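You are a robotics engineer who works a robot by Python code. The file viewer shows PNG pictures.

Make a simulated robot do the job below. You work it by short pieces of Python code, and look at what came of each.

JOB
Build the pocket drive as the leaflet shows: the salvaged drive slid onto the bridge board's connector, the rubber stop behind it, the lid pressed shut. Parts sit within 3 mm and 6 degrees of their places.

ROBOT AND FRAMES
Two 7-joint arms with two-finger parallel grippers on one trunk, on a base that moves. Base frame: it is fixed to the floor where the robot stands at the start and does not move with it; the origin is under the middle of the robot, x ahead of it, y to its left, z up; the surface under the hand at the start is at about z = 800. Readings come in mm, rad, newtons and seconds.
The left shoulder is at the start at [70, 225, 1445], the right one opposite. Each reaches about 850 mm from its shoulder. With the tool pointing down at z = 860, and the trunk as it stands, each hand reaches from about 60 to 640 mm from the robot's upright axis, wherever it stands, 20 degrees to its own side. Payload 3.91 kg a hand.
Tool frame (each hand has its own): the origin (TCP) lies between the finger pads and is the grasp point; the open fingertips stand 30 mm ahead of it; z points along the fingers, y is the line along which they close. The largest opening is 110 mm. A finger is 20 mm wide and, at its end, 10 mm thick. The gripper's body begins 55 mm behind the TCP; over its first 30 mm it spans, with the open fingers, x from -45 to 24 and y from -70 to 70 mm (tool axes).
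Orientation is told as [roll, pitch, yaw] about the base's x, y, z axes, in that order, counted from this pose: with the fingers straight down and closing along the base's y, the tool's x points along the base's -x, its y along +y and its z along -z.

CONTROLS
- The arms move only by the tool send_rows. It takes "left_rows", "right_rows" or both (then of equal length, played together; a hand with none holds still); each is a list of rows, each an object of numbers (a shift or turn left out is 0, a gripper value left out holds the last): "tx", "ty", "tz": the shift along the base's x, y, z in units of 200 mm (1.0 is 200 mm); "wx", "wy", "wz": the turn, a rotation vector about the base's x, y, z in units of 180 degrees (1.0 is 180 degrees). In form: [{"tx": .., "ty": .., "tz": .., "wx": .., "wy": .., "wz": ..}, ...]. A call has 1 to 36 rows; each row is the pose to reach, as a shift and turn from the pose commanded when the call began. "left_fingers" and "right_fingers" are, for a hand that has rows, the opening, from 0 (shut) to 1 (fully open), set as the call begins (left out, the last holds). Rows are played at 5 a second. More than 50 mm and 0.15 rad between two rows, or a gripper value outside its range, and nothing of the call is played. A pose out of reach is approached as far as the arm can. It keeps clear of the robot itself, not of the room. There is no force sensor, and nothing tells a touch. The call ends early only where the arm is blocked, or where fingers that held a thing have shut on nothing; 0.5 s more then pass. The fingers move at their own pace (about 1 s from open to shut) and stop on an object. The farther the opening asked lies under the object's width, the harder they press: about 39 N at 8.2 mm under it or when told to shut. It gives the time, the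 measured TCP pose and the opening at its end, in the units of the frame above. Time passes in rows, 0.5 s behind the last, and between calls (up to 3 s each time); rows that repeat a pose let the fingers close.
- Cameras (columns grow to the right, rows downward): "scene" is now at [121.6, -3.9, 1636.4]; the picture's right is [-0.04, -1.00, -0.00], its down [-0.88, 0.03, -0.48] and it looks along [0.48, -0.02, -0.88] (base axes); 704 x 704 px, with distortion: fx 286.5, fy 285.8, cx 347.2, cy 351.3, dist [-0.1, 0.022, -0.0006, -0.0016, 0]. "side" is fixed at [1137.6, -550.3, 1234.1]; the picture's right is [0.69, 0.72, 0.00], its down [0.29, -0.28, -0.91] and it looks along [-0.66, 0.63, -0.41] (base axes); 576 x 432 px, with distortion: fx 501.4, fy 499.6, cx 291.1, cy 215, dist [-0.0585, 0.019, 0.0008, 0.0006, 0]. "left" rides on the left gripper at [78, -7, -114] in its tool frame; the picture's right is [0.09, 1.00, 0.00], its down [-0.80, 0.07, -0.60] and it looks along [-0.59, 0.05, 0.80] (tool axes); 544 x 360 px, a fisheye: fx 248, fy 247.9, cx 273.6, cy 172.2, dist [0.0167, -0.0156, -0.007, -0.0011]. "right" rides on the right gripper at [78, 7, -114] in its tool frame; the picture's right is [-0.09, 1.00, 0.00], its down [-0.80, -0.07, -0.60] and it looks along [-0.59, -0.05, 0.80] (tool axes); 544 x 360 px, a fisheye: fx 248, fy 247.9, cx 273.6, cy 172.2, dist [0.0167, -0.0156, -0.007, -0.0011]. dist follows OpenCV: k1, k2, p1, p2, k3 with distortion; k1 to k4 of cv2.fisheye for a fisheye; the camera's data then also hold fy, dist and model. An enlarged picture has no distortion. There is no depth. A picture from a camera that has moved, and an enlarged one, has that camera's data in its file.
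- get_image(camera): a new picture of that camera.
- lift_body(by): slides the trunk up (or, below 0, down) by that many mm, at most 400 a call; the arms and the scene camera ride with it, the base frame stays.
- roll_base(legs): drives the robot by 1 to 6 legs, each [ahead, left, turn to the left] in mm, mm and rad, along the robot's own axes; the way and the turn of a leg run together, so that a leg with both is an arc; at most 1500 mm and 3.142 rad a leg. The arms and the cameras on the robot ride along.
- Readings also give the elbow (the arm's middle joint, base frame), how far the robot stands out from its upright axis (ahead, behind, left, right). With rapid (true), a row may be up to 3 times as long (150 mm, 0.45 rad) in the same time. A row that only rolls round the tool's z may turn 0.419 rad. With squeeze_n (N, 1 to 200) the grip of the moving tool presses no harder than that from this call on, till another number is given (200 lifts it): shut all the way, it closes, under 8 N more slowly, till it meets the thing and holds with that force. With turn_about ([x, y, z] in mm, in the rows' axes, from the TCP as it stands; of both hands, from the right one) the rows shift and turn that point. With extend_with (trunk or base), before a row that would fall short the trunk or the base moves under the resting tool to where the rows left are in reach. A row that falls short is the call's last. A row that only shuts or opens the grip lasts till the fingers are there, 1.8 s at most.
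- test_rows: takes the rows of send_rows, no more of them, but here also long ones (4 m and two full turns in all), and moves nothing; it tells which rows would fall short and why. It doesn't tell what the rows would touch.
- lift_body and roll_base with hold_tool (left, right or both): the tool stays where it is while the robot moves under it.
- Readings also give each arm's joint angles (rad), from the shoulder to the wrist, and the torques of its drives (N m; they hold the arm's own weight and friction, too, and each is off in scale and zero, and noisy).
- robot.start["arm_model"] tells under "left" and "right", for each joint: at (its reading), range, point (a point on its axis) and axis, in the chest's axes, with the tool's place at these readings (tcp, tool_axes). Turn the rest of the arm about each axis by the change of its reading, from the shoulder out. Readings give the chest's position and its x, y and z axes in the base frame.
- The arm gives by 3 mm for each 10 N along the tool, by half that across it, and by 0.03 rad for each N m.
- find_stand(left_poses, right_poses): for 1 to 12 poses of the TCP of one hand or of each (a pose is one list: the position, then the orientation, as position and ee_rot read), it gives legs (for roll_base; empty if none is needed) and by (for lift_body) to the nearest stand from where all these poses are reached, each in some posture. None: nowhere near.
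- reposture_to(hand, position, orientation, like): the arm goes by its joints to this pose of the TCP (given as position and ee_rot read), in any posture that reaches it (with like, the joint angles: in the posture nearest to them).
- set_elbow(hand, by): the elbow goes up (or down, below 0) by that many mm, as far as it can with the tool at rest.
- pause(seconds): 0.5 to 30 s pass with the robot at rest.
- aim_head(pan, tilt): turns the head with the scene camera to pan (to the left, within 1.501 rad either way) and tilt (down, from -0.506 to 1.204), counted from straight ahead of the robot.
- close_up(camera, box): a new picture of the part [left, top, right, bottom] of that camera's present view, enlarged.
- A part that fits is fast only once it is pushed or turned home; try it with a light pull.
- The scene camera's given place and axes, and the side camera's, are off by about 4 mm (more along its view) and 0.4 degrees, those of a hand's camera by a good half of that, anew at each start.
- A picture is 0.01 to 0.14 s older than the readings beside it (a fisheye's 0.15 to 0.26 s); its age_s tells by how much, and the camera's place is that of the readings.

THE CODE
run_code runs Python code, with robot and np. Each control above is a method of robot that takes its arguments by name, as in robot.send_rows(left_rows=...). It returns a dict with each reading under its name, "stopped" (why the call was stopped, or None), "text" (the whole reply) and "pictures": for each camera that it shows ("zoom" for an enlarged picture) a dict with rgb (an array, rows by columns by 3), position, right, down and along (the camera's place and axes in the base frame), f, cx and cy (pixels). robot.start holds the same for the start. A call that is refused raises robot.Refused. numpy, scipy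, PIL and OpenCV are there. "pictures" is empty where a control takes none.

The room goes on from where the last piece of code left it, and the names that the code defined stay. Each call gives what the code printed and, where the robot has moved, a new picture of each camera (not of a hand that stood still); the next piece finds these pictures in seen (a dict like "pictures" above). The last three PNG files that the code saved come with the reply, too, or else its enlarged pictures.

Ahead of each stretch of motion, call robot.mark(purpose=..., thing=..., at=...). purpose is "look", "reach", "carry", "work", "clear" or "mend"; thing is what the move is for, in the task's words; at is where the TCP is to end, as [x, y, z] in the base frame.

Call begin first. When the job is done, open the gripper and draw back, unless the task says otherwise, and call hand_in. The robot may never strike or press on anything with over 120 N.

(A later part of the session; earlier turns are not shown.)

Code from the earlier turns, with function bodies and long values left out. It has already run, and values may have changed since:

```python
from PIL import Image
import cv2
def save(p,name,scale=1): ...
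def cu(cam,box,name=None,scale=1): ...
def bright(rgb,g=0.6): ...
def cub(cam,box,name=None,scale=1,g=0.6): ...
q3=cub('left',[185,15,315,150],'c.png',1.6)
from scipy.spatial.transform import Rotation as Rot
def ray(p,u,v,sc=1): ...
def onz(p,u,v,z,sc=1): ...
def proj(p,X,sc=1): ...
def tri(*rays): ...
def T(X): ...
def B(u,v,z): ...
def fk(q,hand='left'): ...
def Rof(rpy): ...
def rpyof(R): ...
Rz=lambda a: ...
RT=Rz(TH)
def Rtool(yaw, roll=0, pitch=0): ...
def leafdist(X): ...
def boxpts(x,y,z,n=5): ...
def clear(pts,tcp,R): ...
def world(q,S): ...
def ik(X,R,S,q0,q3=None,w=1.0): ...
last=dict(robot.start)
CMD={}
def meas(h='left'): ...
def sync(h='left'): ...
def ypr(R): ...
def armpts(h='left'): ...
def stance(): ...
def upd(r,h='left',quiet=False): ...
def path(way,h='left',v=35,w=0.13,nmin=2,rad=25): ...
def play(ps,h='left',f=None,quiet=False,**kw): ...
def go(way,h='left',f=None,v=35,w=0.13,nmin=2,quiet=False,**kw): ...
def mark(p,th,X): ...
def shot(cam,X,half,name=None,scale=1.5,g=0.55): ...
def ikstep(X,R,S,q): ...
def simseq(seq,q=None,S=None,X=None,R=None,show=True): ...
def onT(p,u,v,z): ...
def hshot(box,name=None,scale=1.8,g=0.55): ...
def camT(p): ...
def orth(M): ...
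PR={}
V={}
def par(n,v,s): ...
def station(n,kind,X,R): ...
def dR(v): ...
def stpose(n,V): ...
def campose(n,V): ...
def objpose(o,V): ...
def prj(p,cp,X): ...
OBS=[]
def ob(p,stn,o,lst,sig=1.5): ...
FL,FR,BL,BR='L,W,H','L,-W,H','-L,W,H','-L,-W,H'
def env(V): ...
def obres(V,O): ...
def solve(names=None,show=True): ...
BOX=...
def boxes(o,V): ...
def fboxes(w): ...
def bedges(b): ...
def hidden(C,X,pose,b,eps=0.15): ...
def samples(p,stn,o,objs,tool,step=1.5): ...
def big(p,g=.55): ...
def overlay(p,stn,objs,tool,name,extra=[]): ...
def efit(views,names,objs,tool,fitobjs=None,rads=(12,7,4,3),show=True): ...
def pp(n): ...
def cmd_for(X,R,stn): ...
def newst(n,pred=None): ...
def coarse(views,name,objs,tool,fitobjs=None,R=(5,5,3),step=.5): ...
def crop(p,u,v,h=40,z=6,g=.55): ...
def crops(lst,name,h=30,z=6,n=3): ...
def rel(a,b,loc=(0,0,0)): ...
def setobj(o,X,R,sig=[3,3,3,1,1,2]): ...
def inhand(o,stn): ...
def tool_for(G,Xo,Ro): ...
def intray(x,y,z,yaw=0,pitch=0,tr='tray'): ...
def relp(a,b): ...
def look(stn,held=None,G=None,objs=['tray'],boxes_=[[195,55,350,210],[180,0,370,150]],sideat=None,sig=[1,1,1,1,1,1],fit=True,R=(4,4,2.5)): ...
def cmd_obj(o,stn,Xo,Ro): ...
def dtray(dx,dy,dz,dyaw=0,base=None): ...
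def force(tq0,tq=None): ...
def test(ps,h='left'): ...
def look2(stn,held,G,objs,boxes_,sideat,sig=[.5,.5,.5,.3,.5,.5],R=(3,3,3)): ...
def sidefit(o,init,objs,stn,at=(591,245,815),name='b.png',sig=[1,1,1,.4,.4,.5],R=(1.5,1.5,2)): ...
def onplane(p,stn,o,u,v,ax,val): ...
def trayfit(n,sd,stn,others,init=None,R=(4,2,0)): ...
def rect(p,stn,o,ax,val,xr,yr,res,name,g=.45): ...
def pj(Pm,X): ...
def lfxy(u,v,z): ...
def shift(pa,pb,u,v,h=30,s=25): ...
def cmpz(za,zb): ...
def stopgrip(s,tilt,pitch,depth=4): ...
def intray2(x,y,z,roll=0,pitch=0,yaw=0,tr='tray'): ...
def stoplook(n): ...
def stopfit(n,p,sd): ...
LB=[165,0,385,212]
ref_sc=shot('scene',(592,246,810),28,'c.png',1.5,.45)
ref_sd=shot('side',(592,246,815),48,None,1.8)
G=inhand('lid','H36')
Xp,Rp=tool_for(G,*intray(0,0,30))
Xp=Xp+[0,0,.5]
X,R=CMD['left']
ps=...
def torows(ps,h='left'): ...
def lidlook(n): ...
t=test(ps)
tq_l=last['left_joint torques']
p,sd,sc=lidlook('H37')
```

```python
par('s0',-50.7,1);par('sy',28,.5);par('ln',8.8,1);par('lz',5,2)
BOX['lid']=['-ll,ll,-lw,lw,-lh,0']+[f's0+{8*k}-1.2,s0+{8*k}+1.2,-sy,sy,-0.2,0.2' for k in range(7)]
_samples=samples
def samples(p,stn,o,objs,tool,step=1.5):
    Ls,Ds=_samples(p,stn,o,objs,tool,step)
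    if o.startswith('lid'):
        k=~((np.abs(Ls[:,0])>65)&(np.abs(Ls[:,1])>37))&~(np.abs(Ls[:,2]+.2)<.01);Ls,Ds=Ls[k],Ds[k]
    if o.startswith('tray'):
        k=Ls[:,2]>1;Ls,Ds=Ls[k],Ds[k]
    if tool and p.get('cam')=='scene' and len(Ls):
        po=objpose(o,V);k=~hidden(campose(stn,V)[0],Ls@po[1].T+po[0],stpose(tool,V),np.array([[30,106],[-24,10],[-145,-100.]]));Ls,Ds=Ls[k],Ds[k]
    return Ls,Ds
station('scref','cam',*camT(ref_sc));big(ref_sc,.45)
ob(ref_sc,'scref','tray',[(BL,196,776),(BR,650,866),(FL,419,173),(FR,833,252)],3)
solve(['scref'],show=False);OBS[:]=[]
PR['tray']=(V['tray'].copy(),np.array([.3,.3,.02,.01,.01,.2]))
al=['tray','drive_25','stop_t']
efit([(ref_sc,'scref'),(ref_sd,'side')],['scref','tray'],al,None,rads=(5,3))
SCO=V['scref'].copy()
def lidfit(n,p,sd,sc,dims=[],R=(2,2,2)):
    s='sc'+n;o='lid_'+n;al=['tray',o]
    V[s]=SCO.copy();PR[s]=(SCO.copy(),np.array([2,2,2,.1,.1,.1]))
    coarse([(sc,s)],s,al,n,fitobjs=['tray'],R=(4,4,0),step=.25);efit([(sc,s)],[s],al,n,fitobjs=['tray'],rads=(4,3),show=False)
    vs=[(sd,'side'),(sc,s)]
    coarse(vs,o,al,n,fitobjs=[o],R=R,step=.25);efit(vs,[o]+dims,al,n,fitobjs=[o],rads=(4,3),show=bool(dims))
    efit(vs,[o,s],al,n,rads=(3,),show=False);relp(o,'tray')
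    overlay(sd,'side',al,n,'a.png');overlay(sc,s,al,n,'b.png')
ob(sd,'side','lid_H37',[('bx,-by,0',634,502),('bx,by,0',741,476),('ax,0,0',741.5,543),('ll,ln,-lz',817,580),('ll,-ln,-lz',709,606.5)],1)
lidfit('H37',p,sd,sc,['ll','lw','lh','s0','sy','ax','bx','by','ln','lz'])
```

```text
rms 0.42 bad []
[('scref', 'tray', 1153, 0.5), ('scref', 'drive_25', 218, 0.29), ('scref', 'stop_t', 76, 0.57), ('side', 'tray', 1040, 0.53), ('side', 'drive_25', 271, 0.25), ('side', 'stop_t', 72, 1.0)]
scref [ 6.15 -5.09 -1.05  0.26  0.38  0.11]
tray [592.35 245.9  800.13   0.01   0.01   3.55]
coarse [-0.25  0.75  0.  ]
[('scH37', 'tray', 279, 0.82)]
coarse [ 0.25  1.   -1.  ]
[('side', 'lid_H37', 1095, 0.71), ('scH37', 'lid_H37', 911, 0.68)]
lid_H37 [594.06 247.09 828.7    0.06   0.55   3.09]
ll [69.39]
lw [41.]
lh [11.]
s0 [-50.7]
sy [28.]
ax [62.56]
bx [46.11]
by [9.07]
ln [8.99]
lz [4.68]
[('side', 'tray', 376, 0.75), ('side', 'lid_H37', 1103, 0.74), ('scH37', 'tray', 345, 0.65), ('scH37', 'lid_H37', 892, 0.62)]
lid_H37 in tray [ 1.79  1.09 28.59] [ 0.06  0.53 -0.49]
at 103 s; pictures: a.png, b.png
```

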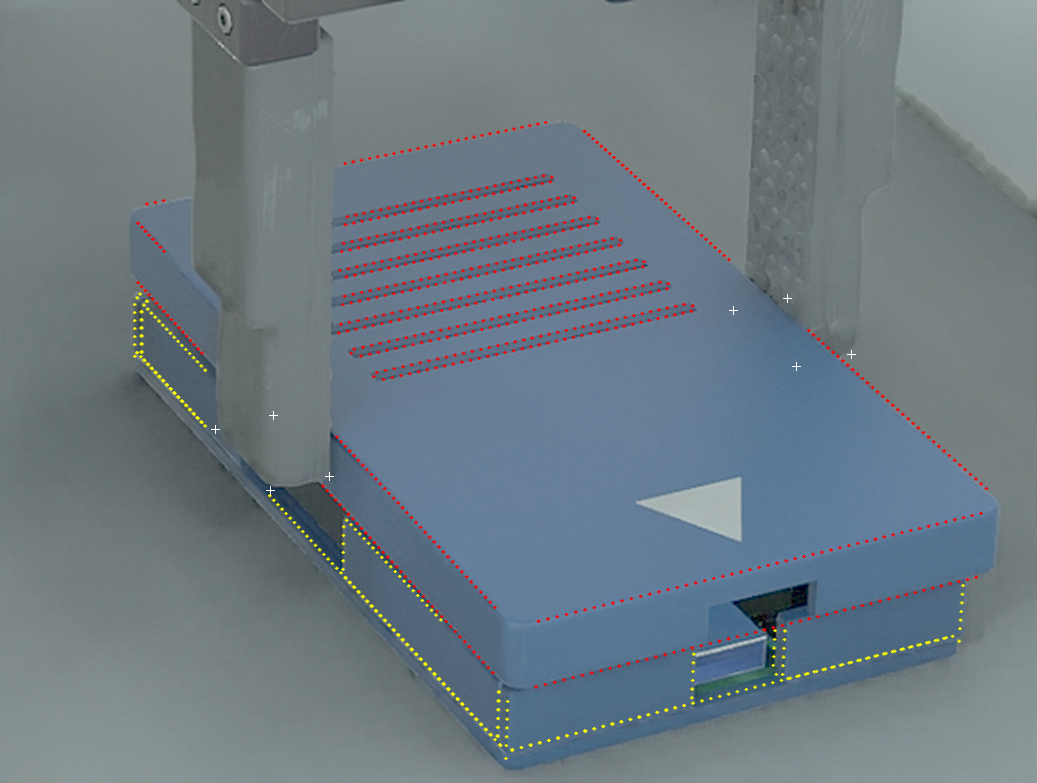

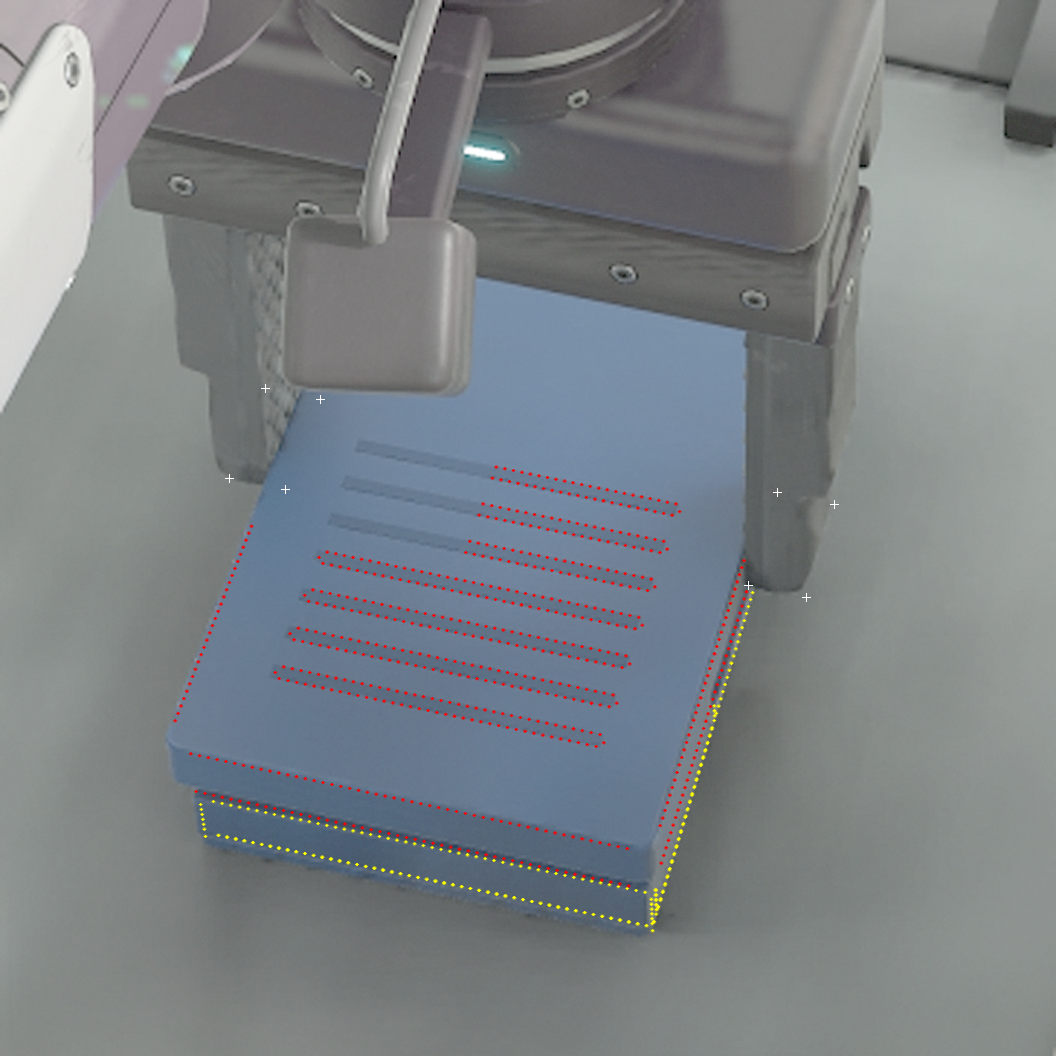

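```python
def match(pa,pb,u,v,h=14,s=35):
    return np.array([u,v])+shift(pa,pb,int(round(u)),int(round(v)),h,s)
ANC=[((208,812),2.0),((640,898),2.0),((1005,108),4.0)]
def pad(p):
    q=dict(p);q['big']=cv2.copyMakeBorder(big(p),0,80,0,80,cv2.BORDER_REPLICATE);return q
def anchor(sc,s):
    V[s]=SCO.copy();PR[s]=(SCO.copy(),np.array([2,2,2,.1,.1,.1]))
    for (u,v),z_ in ANC:
        X=onplane(ref_sc,'scref','tray',u,v,2,z_);m=match(pad(ref_sc),pad(sc),u,v);print(m-[u,v],end=' ')
        ob(sc,s,'tray',[(','.join(map(str,X)),*m)],.7)
    solve([s],show=False)
OBS[:]=[];anchor(sc,'scH37')
SDP=[('bx,-by,0.1',634,502),('bx,by,0.1',741,476),('ax,0,0.1',741.5,543),('ll,ln,-lz',817,580),('ll,-ln,-lz',709,606.5),('s0,sy,.1',551,176),('s0+48,sy,.1',693,305.5),('s0+48,-sy,.1',373,377)]
SCP=[('s0,sy,.1',271,671),('s0,-sy,.1',601.5,740),('s0+48,sy,.1',355.5,445.5),('s0+48,-sy,.1',676.5,510)]
ob(sd,'side','lid_H37',SDP,.8);ob(sc,'scH37','lid_H37',SCP,.8)
solve(['lid_H37','ax','bx','by','ln','lz','sy']);relp('lid_H37','tray')
overlay(sd,'side',['tray','lid_H37'],'H37','a.png');overlay(sc,'scH37',['tray','lid_H37'],'H37','b.png')
# lid outline against its ribs, from three views
ims=[rect(p,'H37','lid_H37',2,0,(-75,-45),(-46,46),8,None),rect(sc,'scH37','lid_H37',2,0,(-75,-45),(-46,46),8,None),rect(sd,'side','lid_H37',2,0,(-75,-45),(-46,46),8,None),rect(sd,'side','lid_H37',2,0,(42,75),(-46,46),8,None)]
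q3.pop('big',None);top=rect(q3,'H0','lid',2,0,(-75,75),(-46,46),8,None)
for x in (-69,69,-50.7,-2.7,46,62): top[::6,int((x+75)*8)]=[255,0,0]
for y in (-41,41,0,28,-28): top[int((46-y)*8),::6]=[255,0,0]
Image.fromarray(top).save('c.png')
```

```text
[-0.6 23.4] [-1.6 22.6] [-0.2 20.6] rms 0.66 bad []
rms 0.46 bad []
{'ax': 62.57, 'bx': 46.2, 'by': 9.08, 'ln': 9.01, 'lz': 4.66, 'sy': 28.15}
lid_H37 [594.07 247.   828.87   0.02   0.74   3.22] +- [0.07 0.05 0.06 0.13 0.1  0.06]
lid_H37 in tray [ 1.78  0.99 28.75] [ 0.01  0.72 -0.33]
at 103 s; pictures: a.png, b.png, c.png
```

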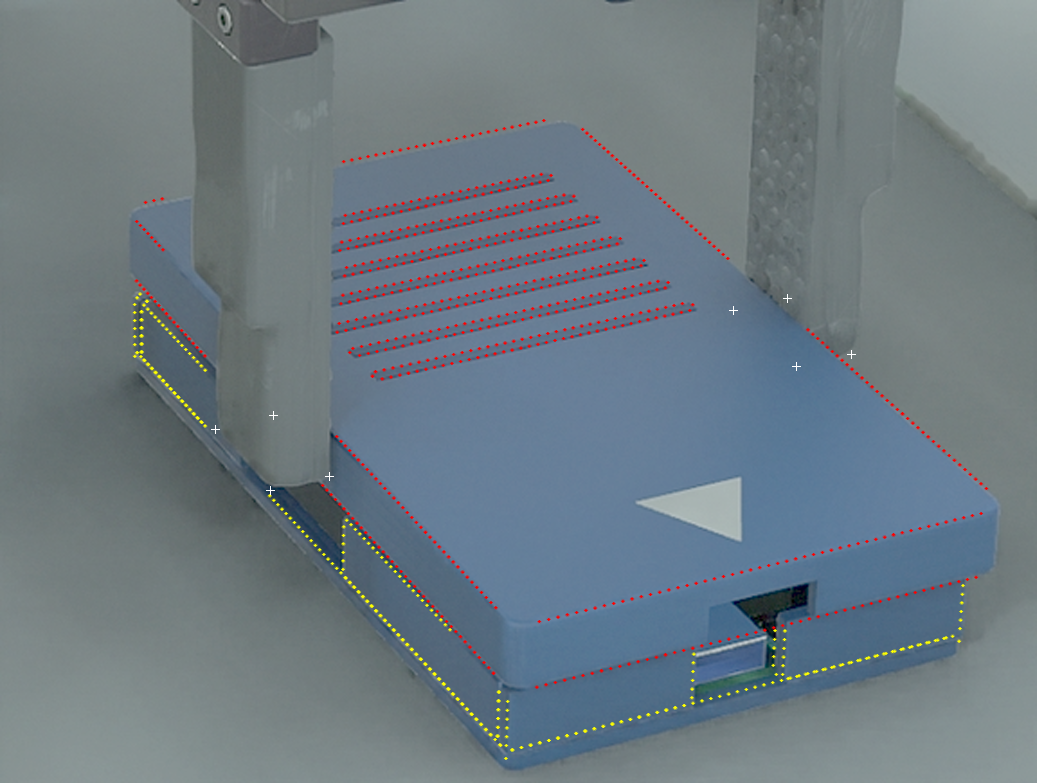

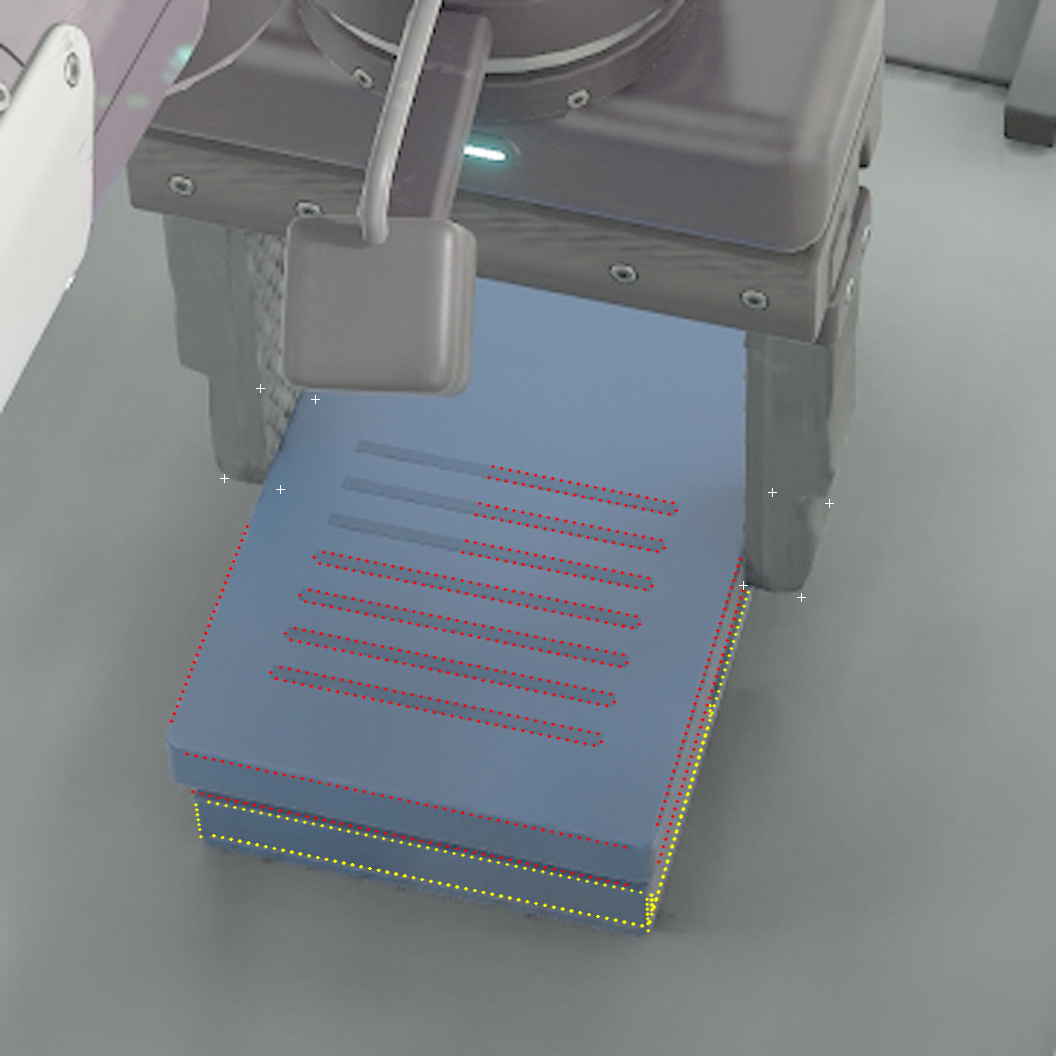

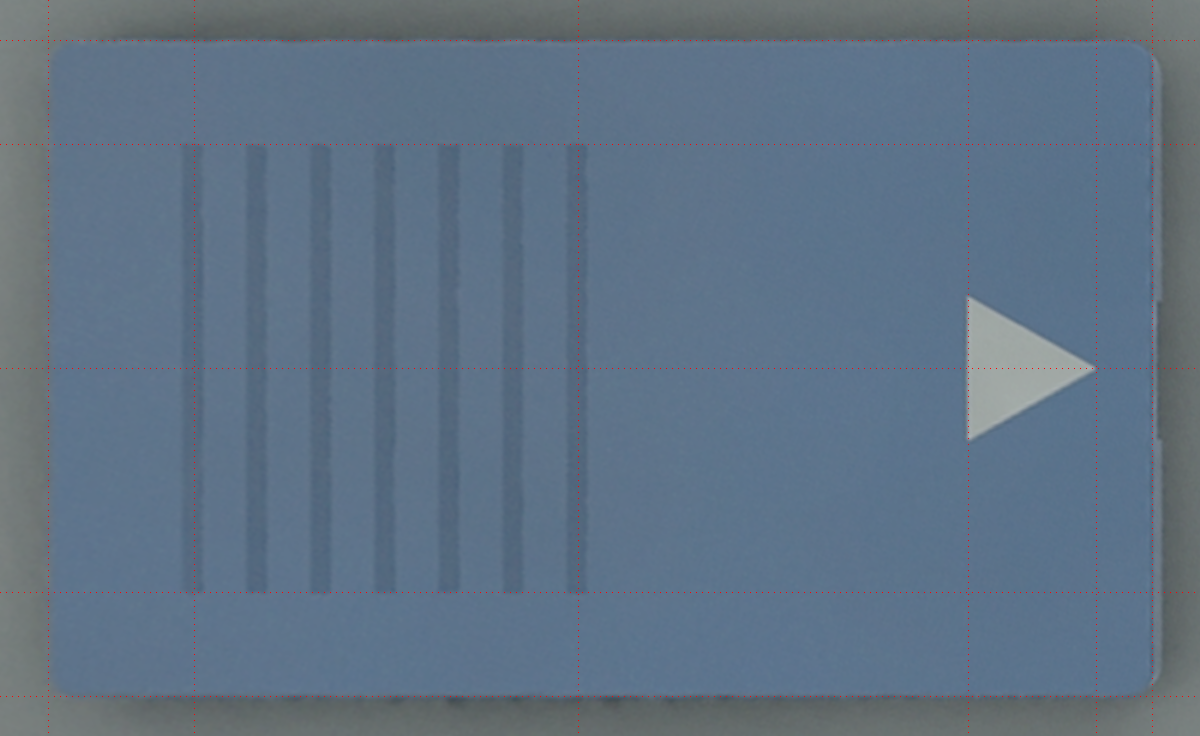

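```python
for n,v in dict(s0=-51,bx=46,ax=62.1,by=9.05,ll=69.05,sy=28.05,ln=8.85).items(): par(n,v,.06)
PR['lid_H37'][1][3:]=[1,1,1]
solve(['lid_H37','lz']);relp('lid_H37','tray')
for c in [(69,41),(69,-41),(-69,41),(-69,-41)]: print(c,rel('lid_H37','tray',(*c,-11)))
g=V['lid_H37'].copy();efit([(sd,'side'),(sc,'scH37')],['lid_H37'],['tray','lid_H37'],'H37',fitobjs=['lid_H37'],rads=(3,),show=False);relp('lid_H37','tray')
```

```text
rms 0.74 bad []
{'lz': 4.66}
lid_H37 [594.37 247.02 828.87   0.08   0.75   3.22] +- [0.07 0.04 0.06 0.14 0.09 0.05]
lid_H37 in tray [ 2.08  1.   28.75] [ 0.07  0.74 -0.33]
(69, 41) [71.17 41.61 16.91]
(69, -41) [ 70.7  -40.39  16.8 ]
(-69, 41) [-66.81  42.41  18.69]
(-69, -41) [-67.29 -39.58  18.59]
[('side', 'lid_H37', 1109, 0.69), ('scH37', 'lid_H37', 917, 0.5)]
lid_H37 in tray [ 2.17  0.99 28.67] [ 0.05  0.62 -0.38]
at 103 s; pictures: none, as the robot has not moved
```

```python
sd0,sc0_=sd,sc
def lidmeas(n,show=True):
    p,sd,sc=lidlook(n);s='sc'+n;o='lid_'+n;PR[o][1][3:]=[.5,.7,1];OBS[:]=[];anchor(sc,s)
    ob(sd,'side',o,[(e,*(np.array([u,v])+shift(sd0,sd,int(u),int(v),11,14 if 0 else 0) )) for e,u,v in []])
    for pic,ref,stn,L in [(sd,sd0,'side',SDP[:3]+SDP[5:]),(sc,sc0_,s,SCP)]:
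        g0=shift(ref,pic,*((700,508,45,100) if stn=='side' else (300,670,60,100)))
        a=cv2.cvtColor(big(ref),cv2.COLOR_RGB2GRAY).astype(np.float32);b=cv2.cvtColor(big(pic),cv2.COLOR_RGB2GRAY).astype(np.float32)
        for e,u,v in L:
            iu,iv=int(u),int(v);du,dv=np.rint(g0).astype(int);h,w=12,9
            m=cv2.matchTemplate(b[iv+dv-h-w:iv+dv+h+w,iu+du-h-w:iu+du+h+w],a[iv-h:iv+h,iu-h:iu+h],cv2.TM_CCOEFF_NORMED);m=cv2.resize(m,None,fx=5,fy=5,interpolation=cv2.INTER_CUBIC)
            j=np.unravel_index(m.argmax(),m.shape);ob(pic,stn,o,[(e,u+du+(j[1]-2)/5-w,v+dv+(j[0]-2)/5-w)],.8)
    solve([o],show=False);relp(o,'tray')
    print([ (rel(o,'tray',(*c,-11))-[*c,0]).round(2).tolist() for c in [(69,41),(69,-41),(-69,41),(-69,-41)]])
    return p,sd,sc
def dl2(dx,dy,dz,dyaw=0,dp=0,dr=0,base=None):
    X,R=dtray(dx,dy,dz,dyaw,base);return X,dR([dr,dp,0])@R
ps=[dl2(-1.2,-.5,-.8,.2,-.3),dl2(-2.0,-.85,-1.6,.3,-.4),dl2(-2.1,-.9,-1.8,.3,-.4)]
r=play(ps+[ps[-1]])
p,sd,sc=lidmeas('H38')
```

```text
t 103.8 stopped None TCP [591.7  245.23 848.3 ] yaw,roll,pitch [3.81 0.34 0.08] w 81.5 err [ 1.01  0.18 -2.31]
 q [ 0.37  0.23  0.38  1.06 -0.62 -1.47  0.61] tq [13.82  6.22  0.75  8.14 -0.01 -0.1  -0.11] elbow [ 243.76  258.71 1091.8 ] stance [ -38.01   44.67  -20.37 1356.2 ]
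 clr {'up': (52, 122), 'el': (42, 112), 'fo': (37, 122), 'w': (33, 100), 'n': (81, 110), 'h': (52, 121)}
[-0.8 23. ] [-1.4 22.8] [-0.2 20.6] rms 0.44 bad []
rms 0.75 bad []
lid_H38 in tray [-0.02 -0.18 26.73] [0.31 0.29 0.18]
[[-0.21, 0.09, 15.59], [0.05, 0.1, 15.15], [-0.2, -0.34, 16.3], [0.05, -0.34, 15.86]]
at 104 s; pictures: scene, side, c.png, a.png, b.png
```

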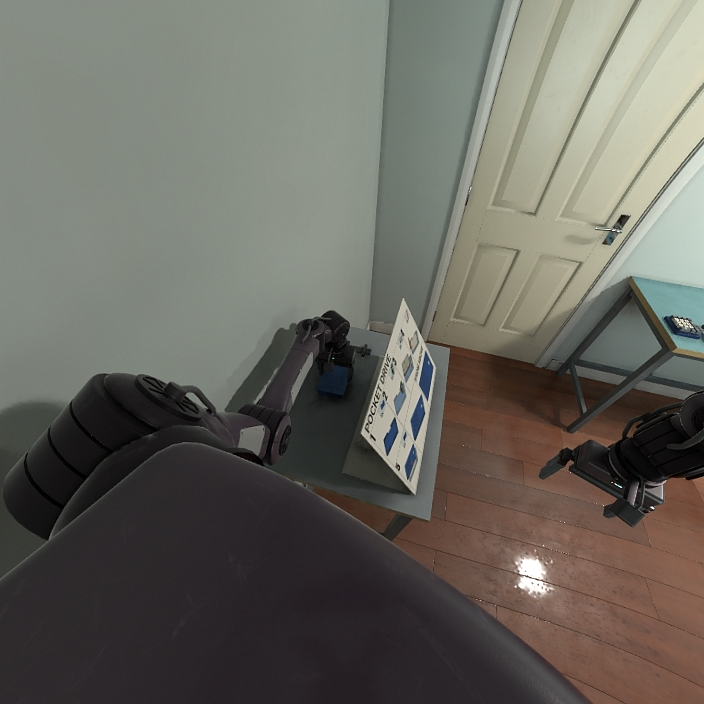

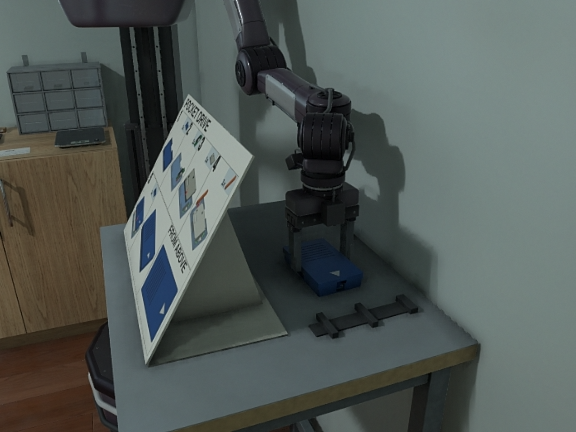

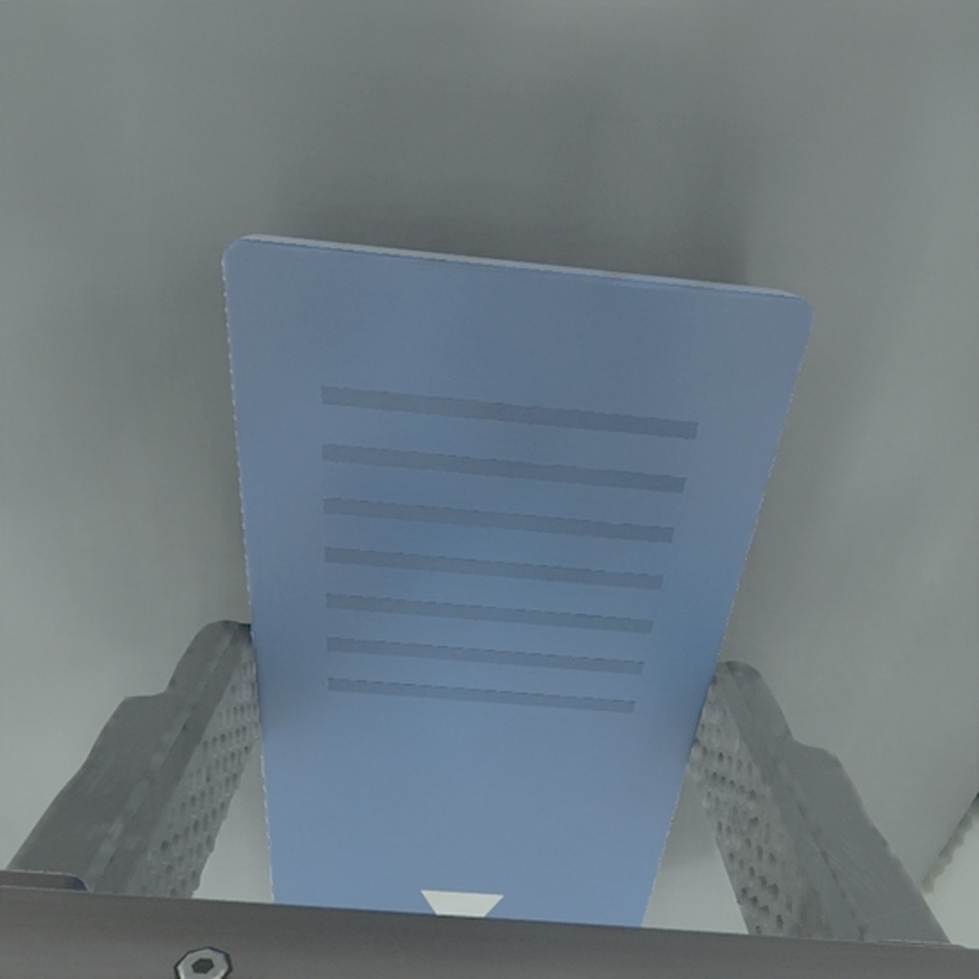

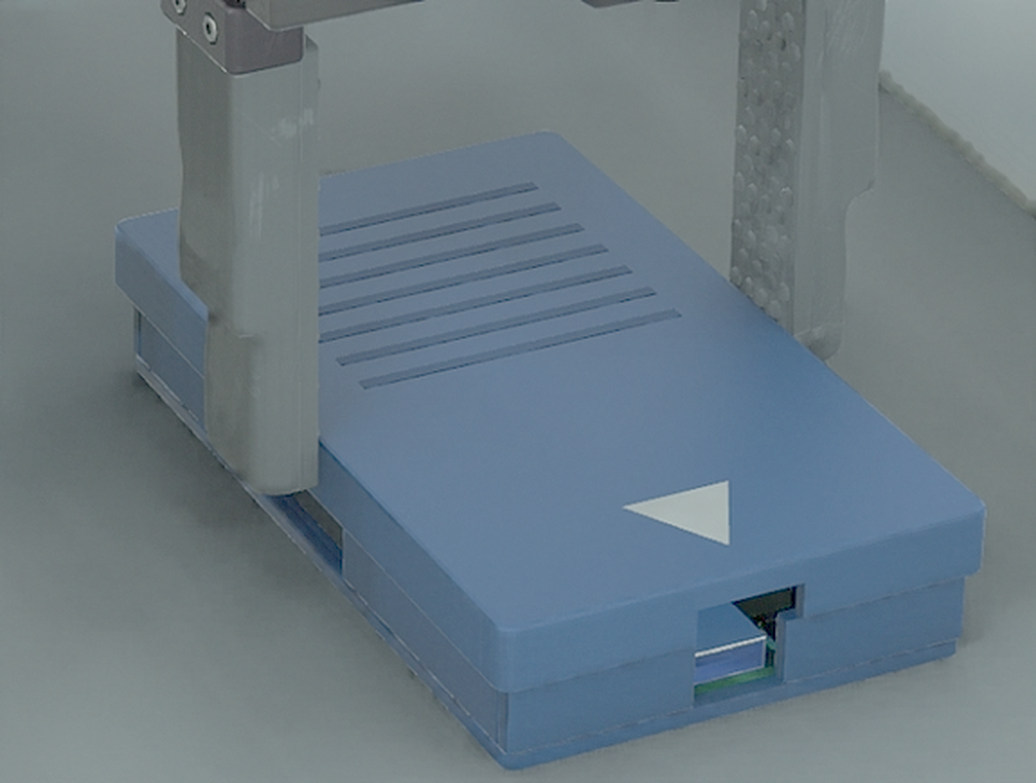

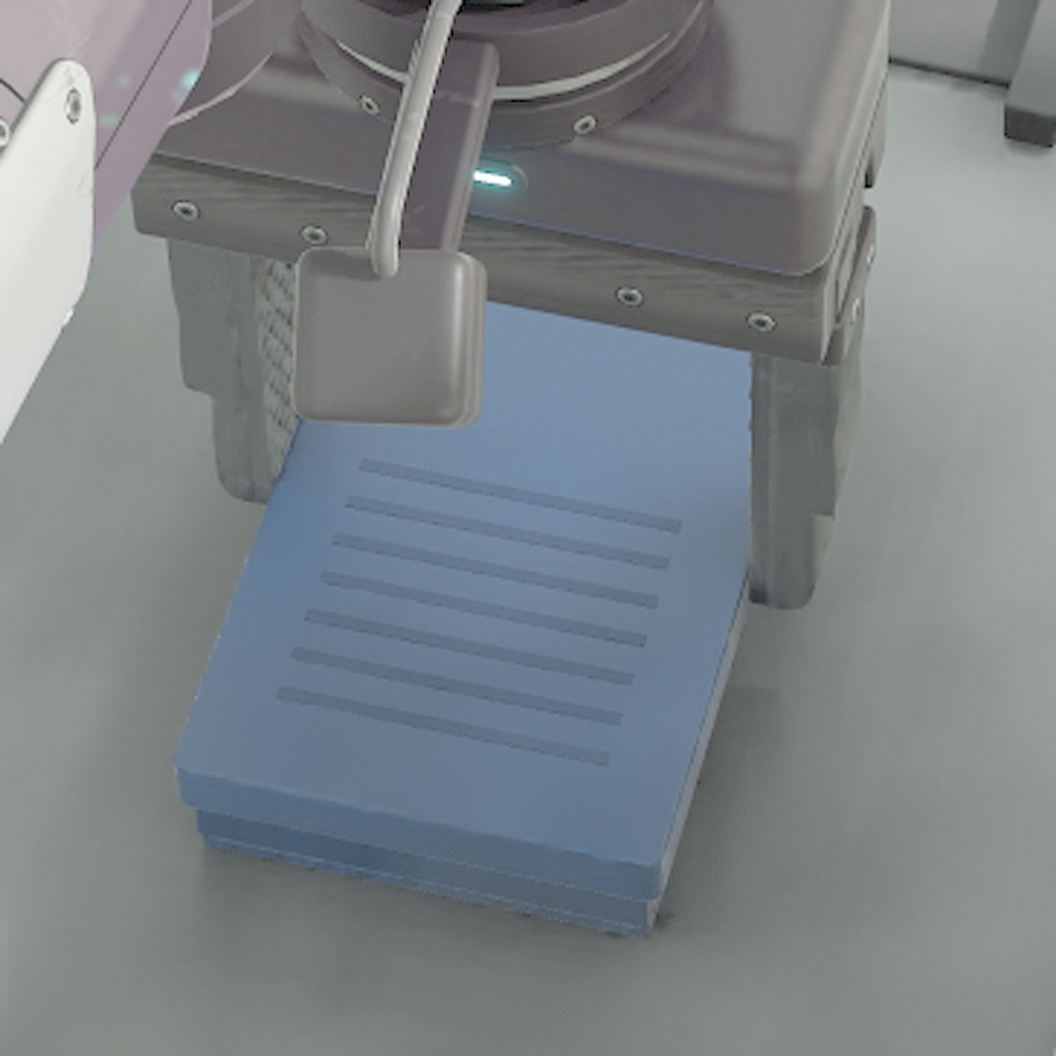

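```python
import inspect
print(CMD['left'])
print(force(tq_l))
r=lidmeas('H38b')
```

```text
(array([590.69, 245.06, 850.61]), array([[-1.  , -0.07,  0.  ],
       [-0.07,  1.  ,  0.  ],
       [-0.  ,  0.  , -1.  ]]))
[ 0.69  0.61 -1.09]
[-0.6 23.2] [-1.6 22.8] [-0.2 20.6] rms 0.6 bad []
rms 0.76 bad []
lid_H38b in tray [-0.01 -0.19 26.73] [0.3  0.29 0.18]
[[-0.19, 0.08, 15.6], [0.06, 0.08, 15.17], [-0.19, -0.35, 16.29], [0.06, -0.34, 15.86]]
at 104 s; pictures: c.png, a.png, b.png
```

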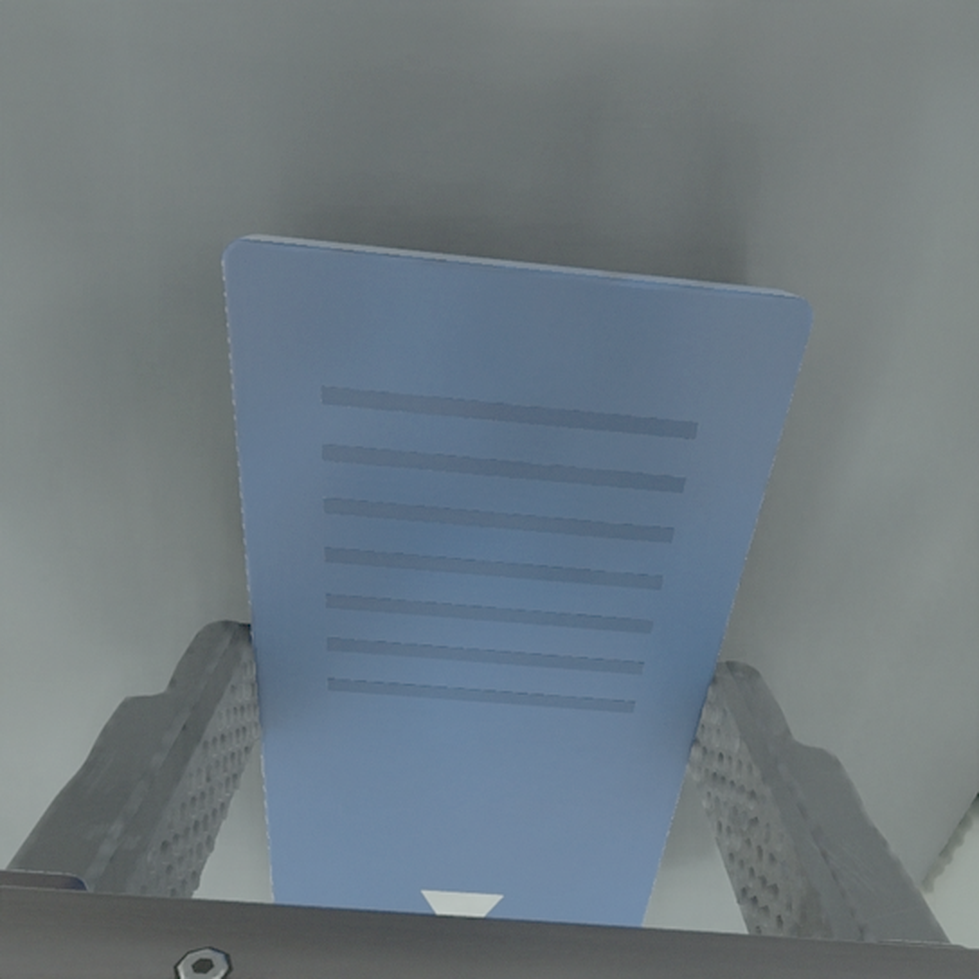

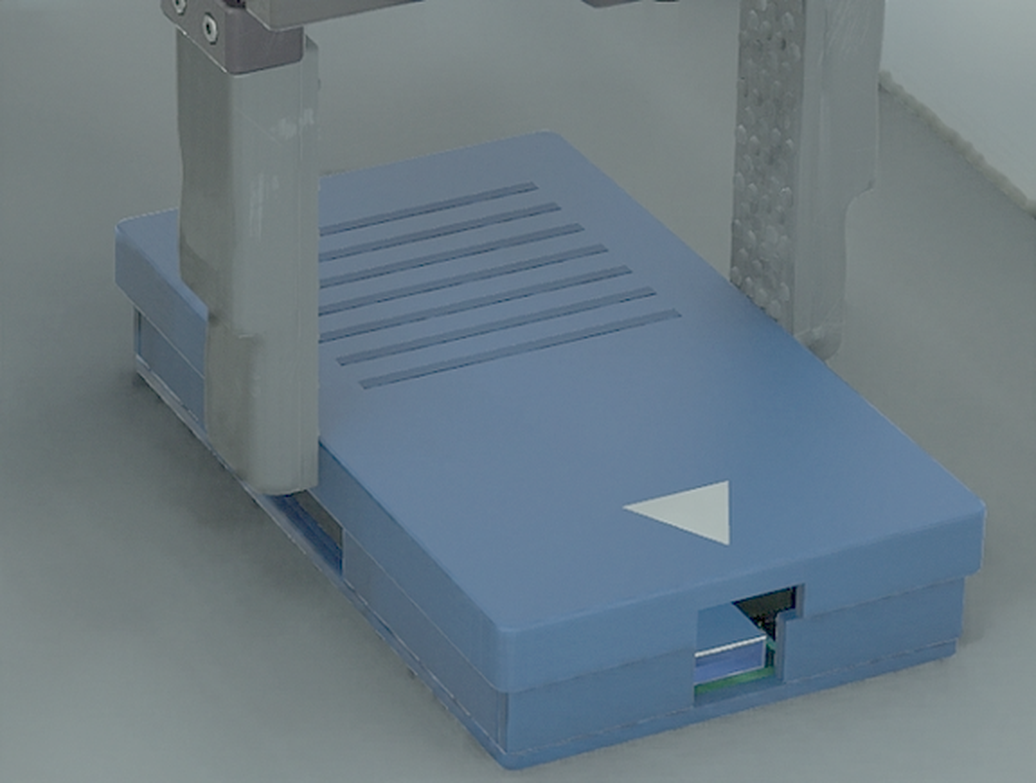

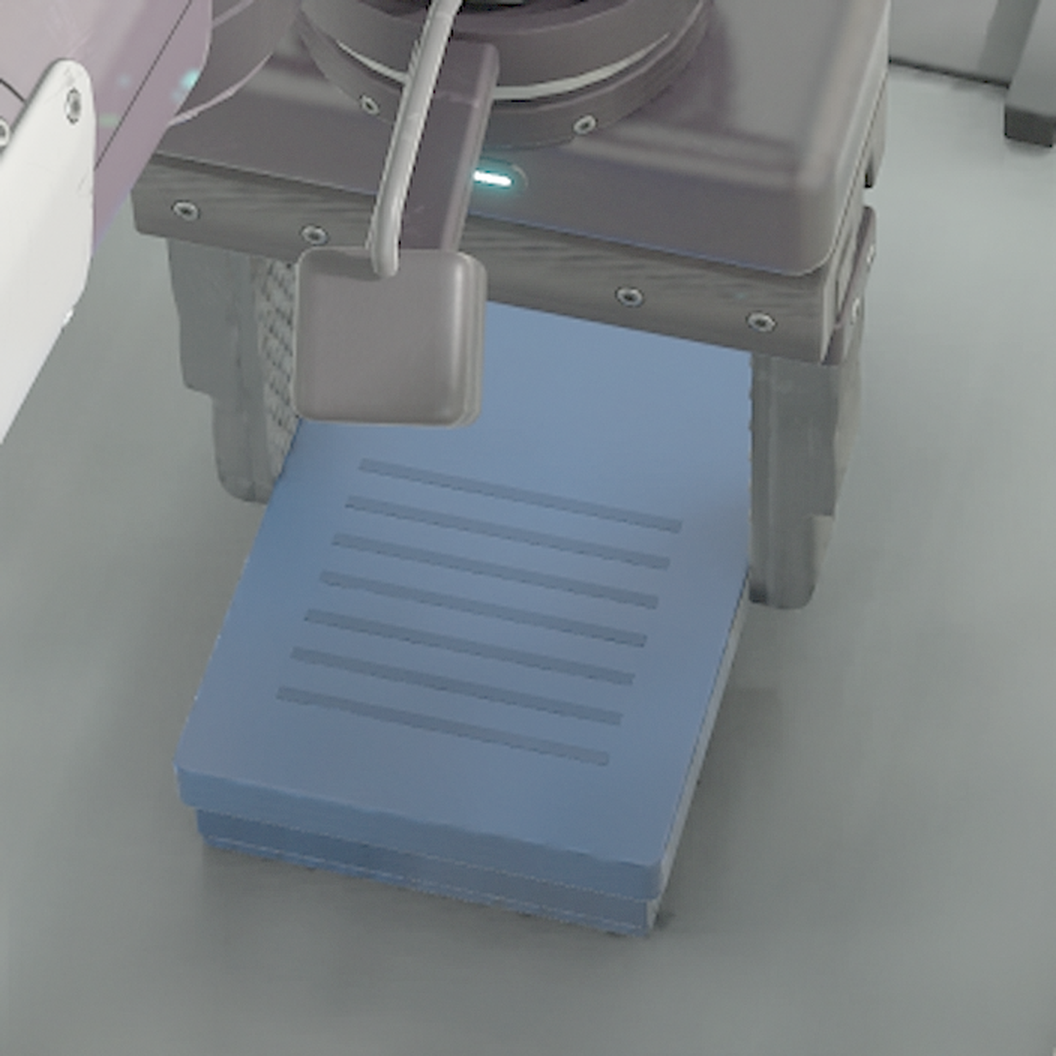

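```python
B38=CMD['left']
ps=[dl2(0,0.15*min(1,k/2),-z,dyaw=-0.1*min(1,k/2)) for k,z in enumerate([0.4,1.0,2,3,4,5,5.6],1)]
mark('carry','lid',ps[-1][0]+[0,0,-5])
r=play(ps)
print(force(tq_l))
r=lidmeas('H39')
```

```text
t 105.6 stopped None TCP [592.37 245.19 845.2 ] yaw,roll,pitch [3.81 0.45 0.14] w 81.5 err [ 1.69 -0.02  0.19]
 q [ 0.37  0.24  0.36  1.04 -0.62 -1.45  0.61] tq [13.86  5.9   0.44  8.22 -0.01 -0.01 -0.1 ] elbow [ 245.08  263.06 1091.5 ] stance [ -38.05   44.76  -20.37 1356.2 ]
 clr {'up': (50, 122), 'el': (40, 112), 'fo': (38, 122), 'w': (34, 100), 'n': (82, 110), 'h': (53, 122)}
[ 0.85  0.06 -1.14]
[-0.6 24.4] [14.2 -3.2] [-0.2 20.8] rms 11.69 bad [('scH39', 'tray', '-65.18191739673188,37.62090873852759,2.0', [11.6, -12.7]), ('scH39', 'tray', '-64.27735705028135,-36.519946182507965,2.0', [-9.4, 19.4]), ('scH39', 'tray', '113.99282411235697,-59.67954785316623,4.0', [-2.3, -7.3])]
rms 1.02 bad [('side', 'lid_H39', 'ax,0,0.1', [-0.9, -1.8]), ('scH39', 'lid_H39', 's0+48,-sy,.1', [-1.8, -0.9])]
lid_H39 in tray [-1.35  0.31 21.19] [0.66 0.25 0.08]
[[-1.45, 0.53, 10.36], [-1.34, 0.53, 9.41], [-1.45, 0.34, 10.96], [-1.34, 0.35, 10.01]]
at 106 s; pictures: scene, left, side, c.png, a.png, b.png
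```

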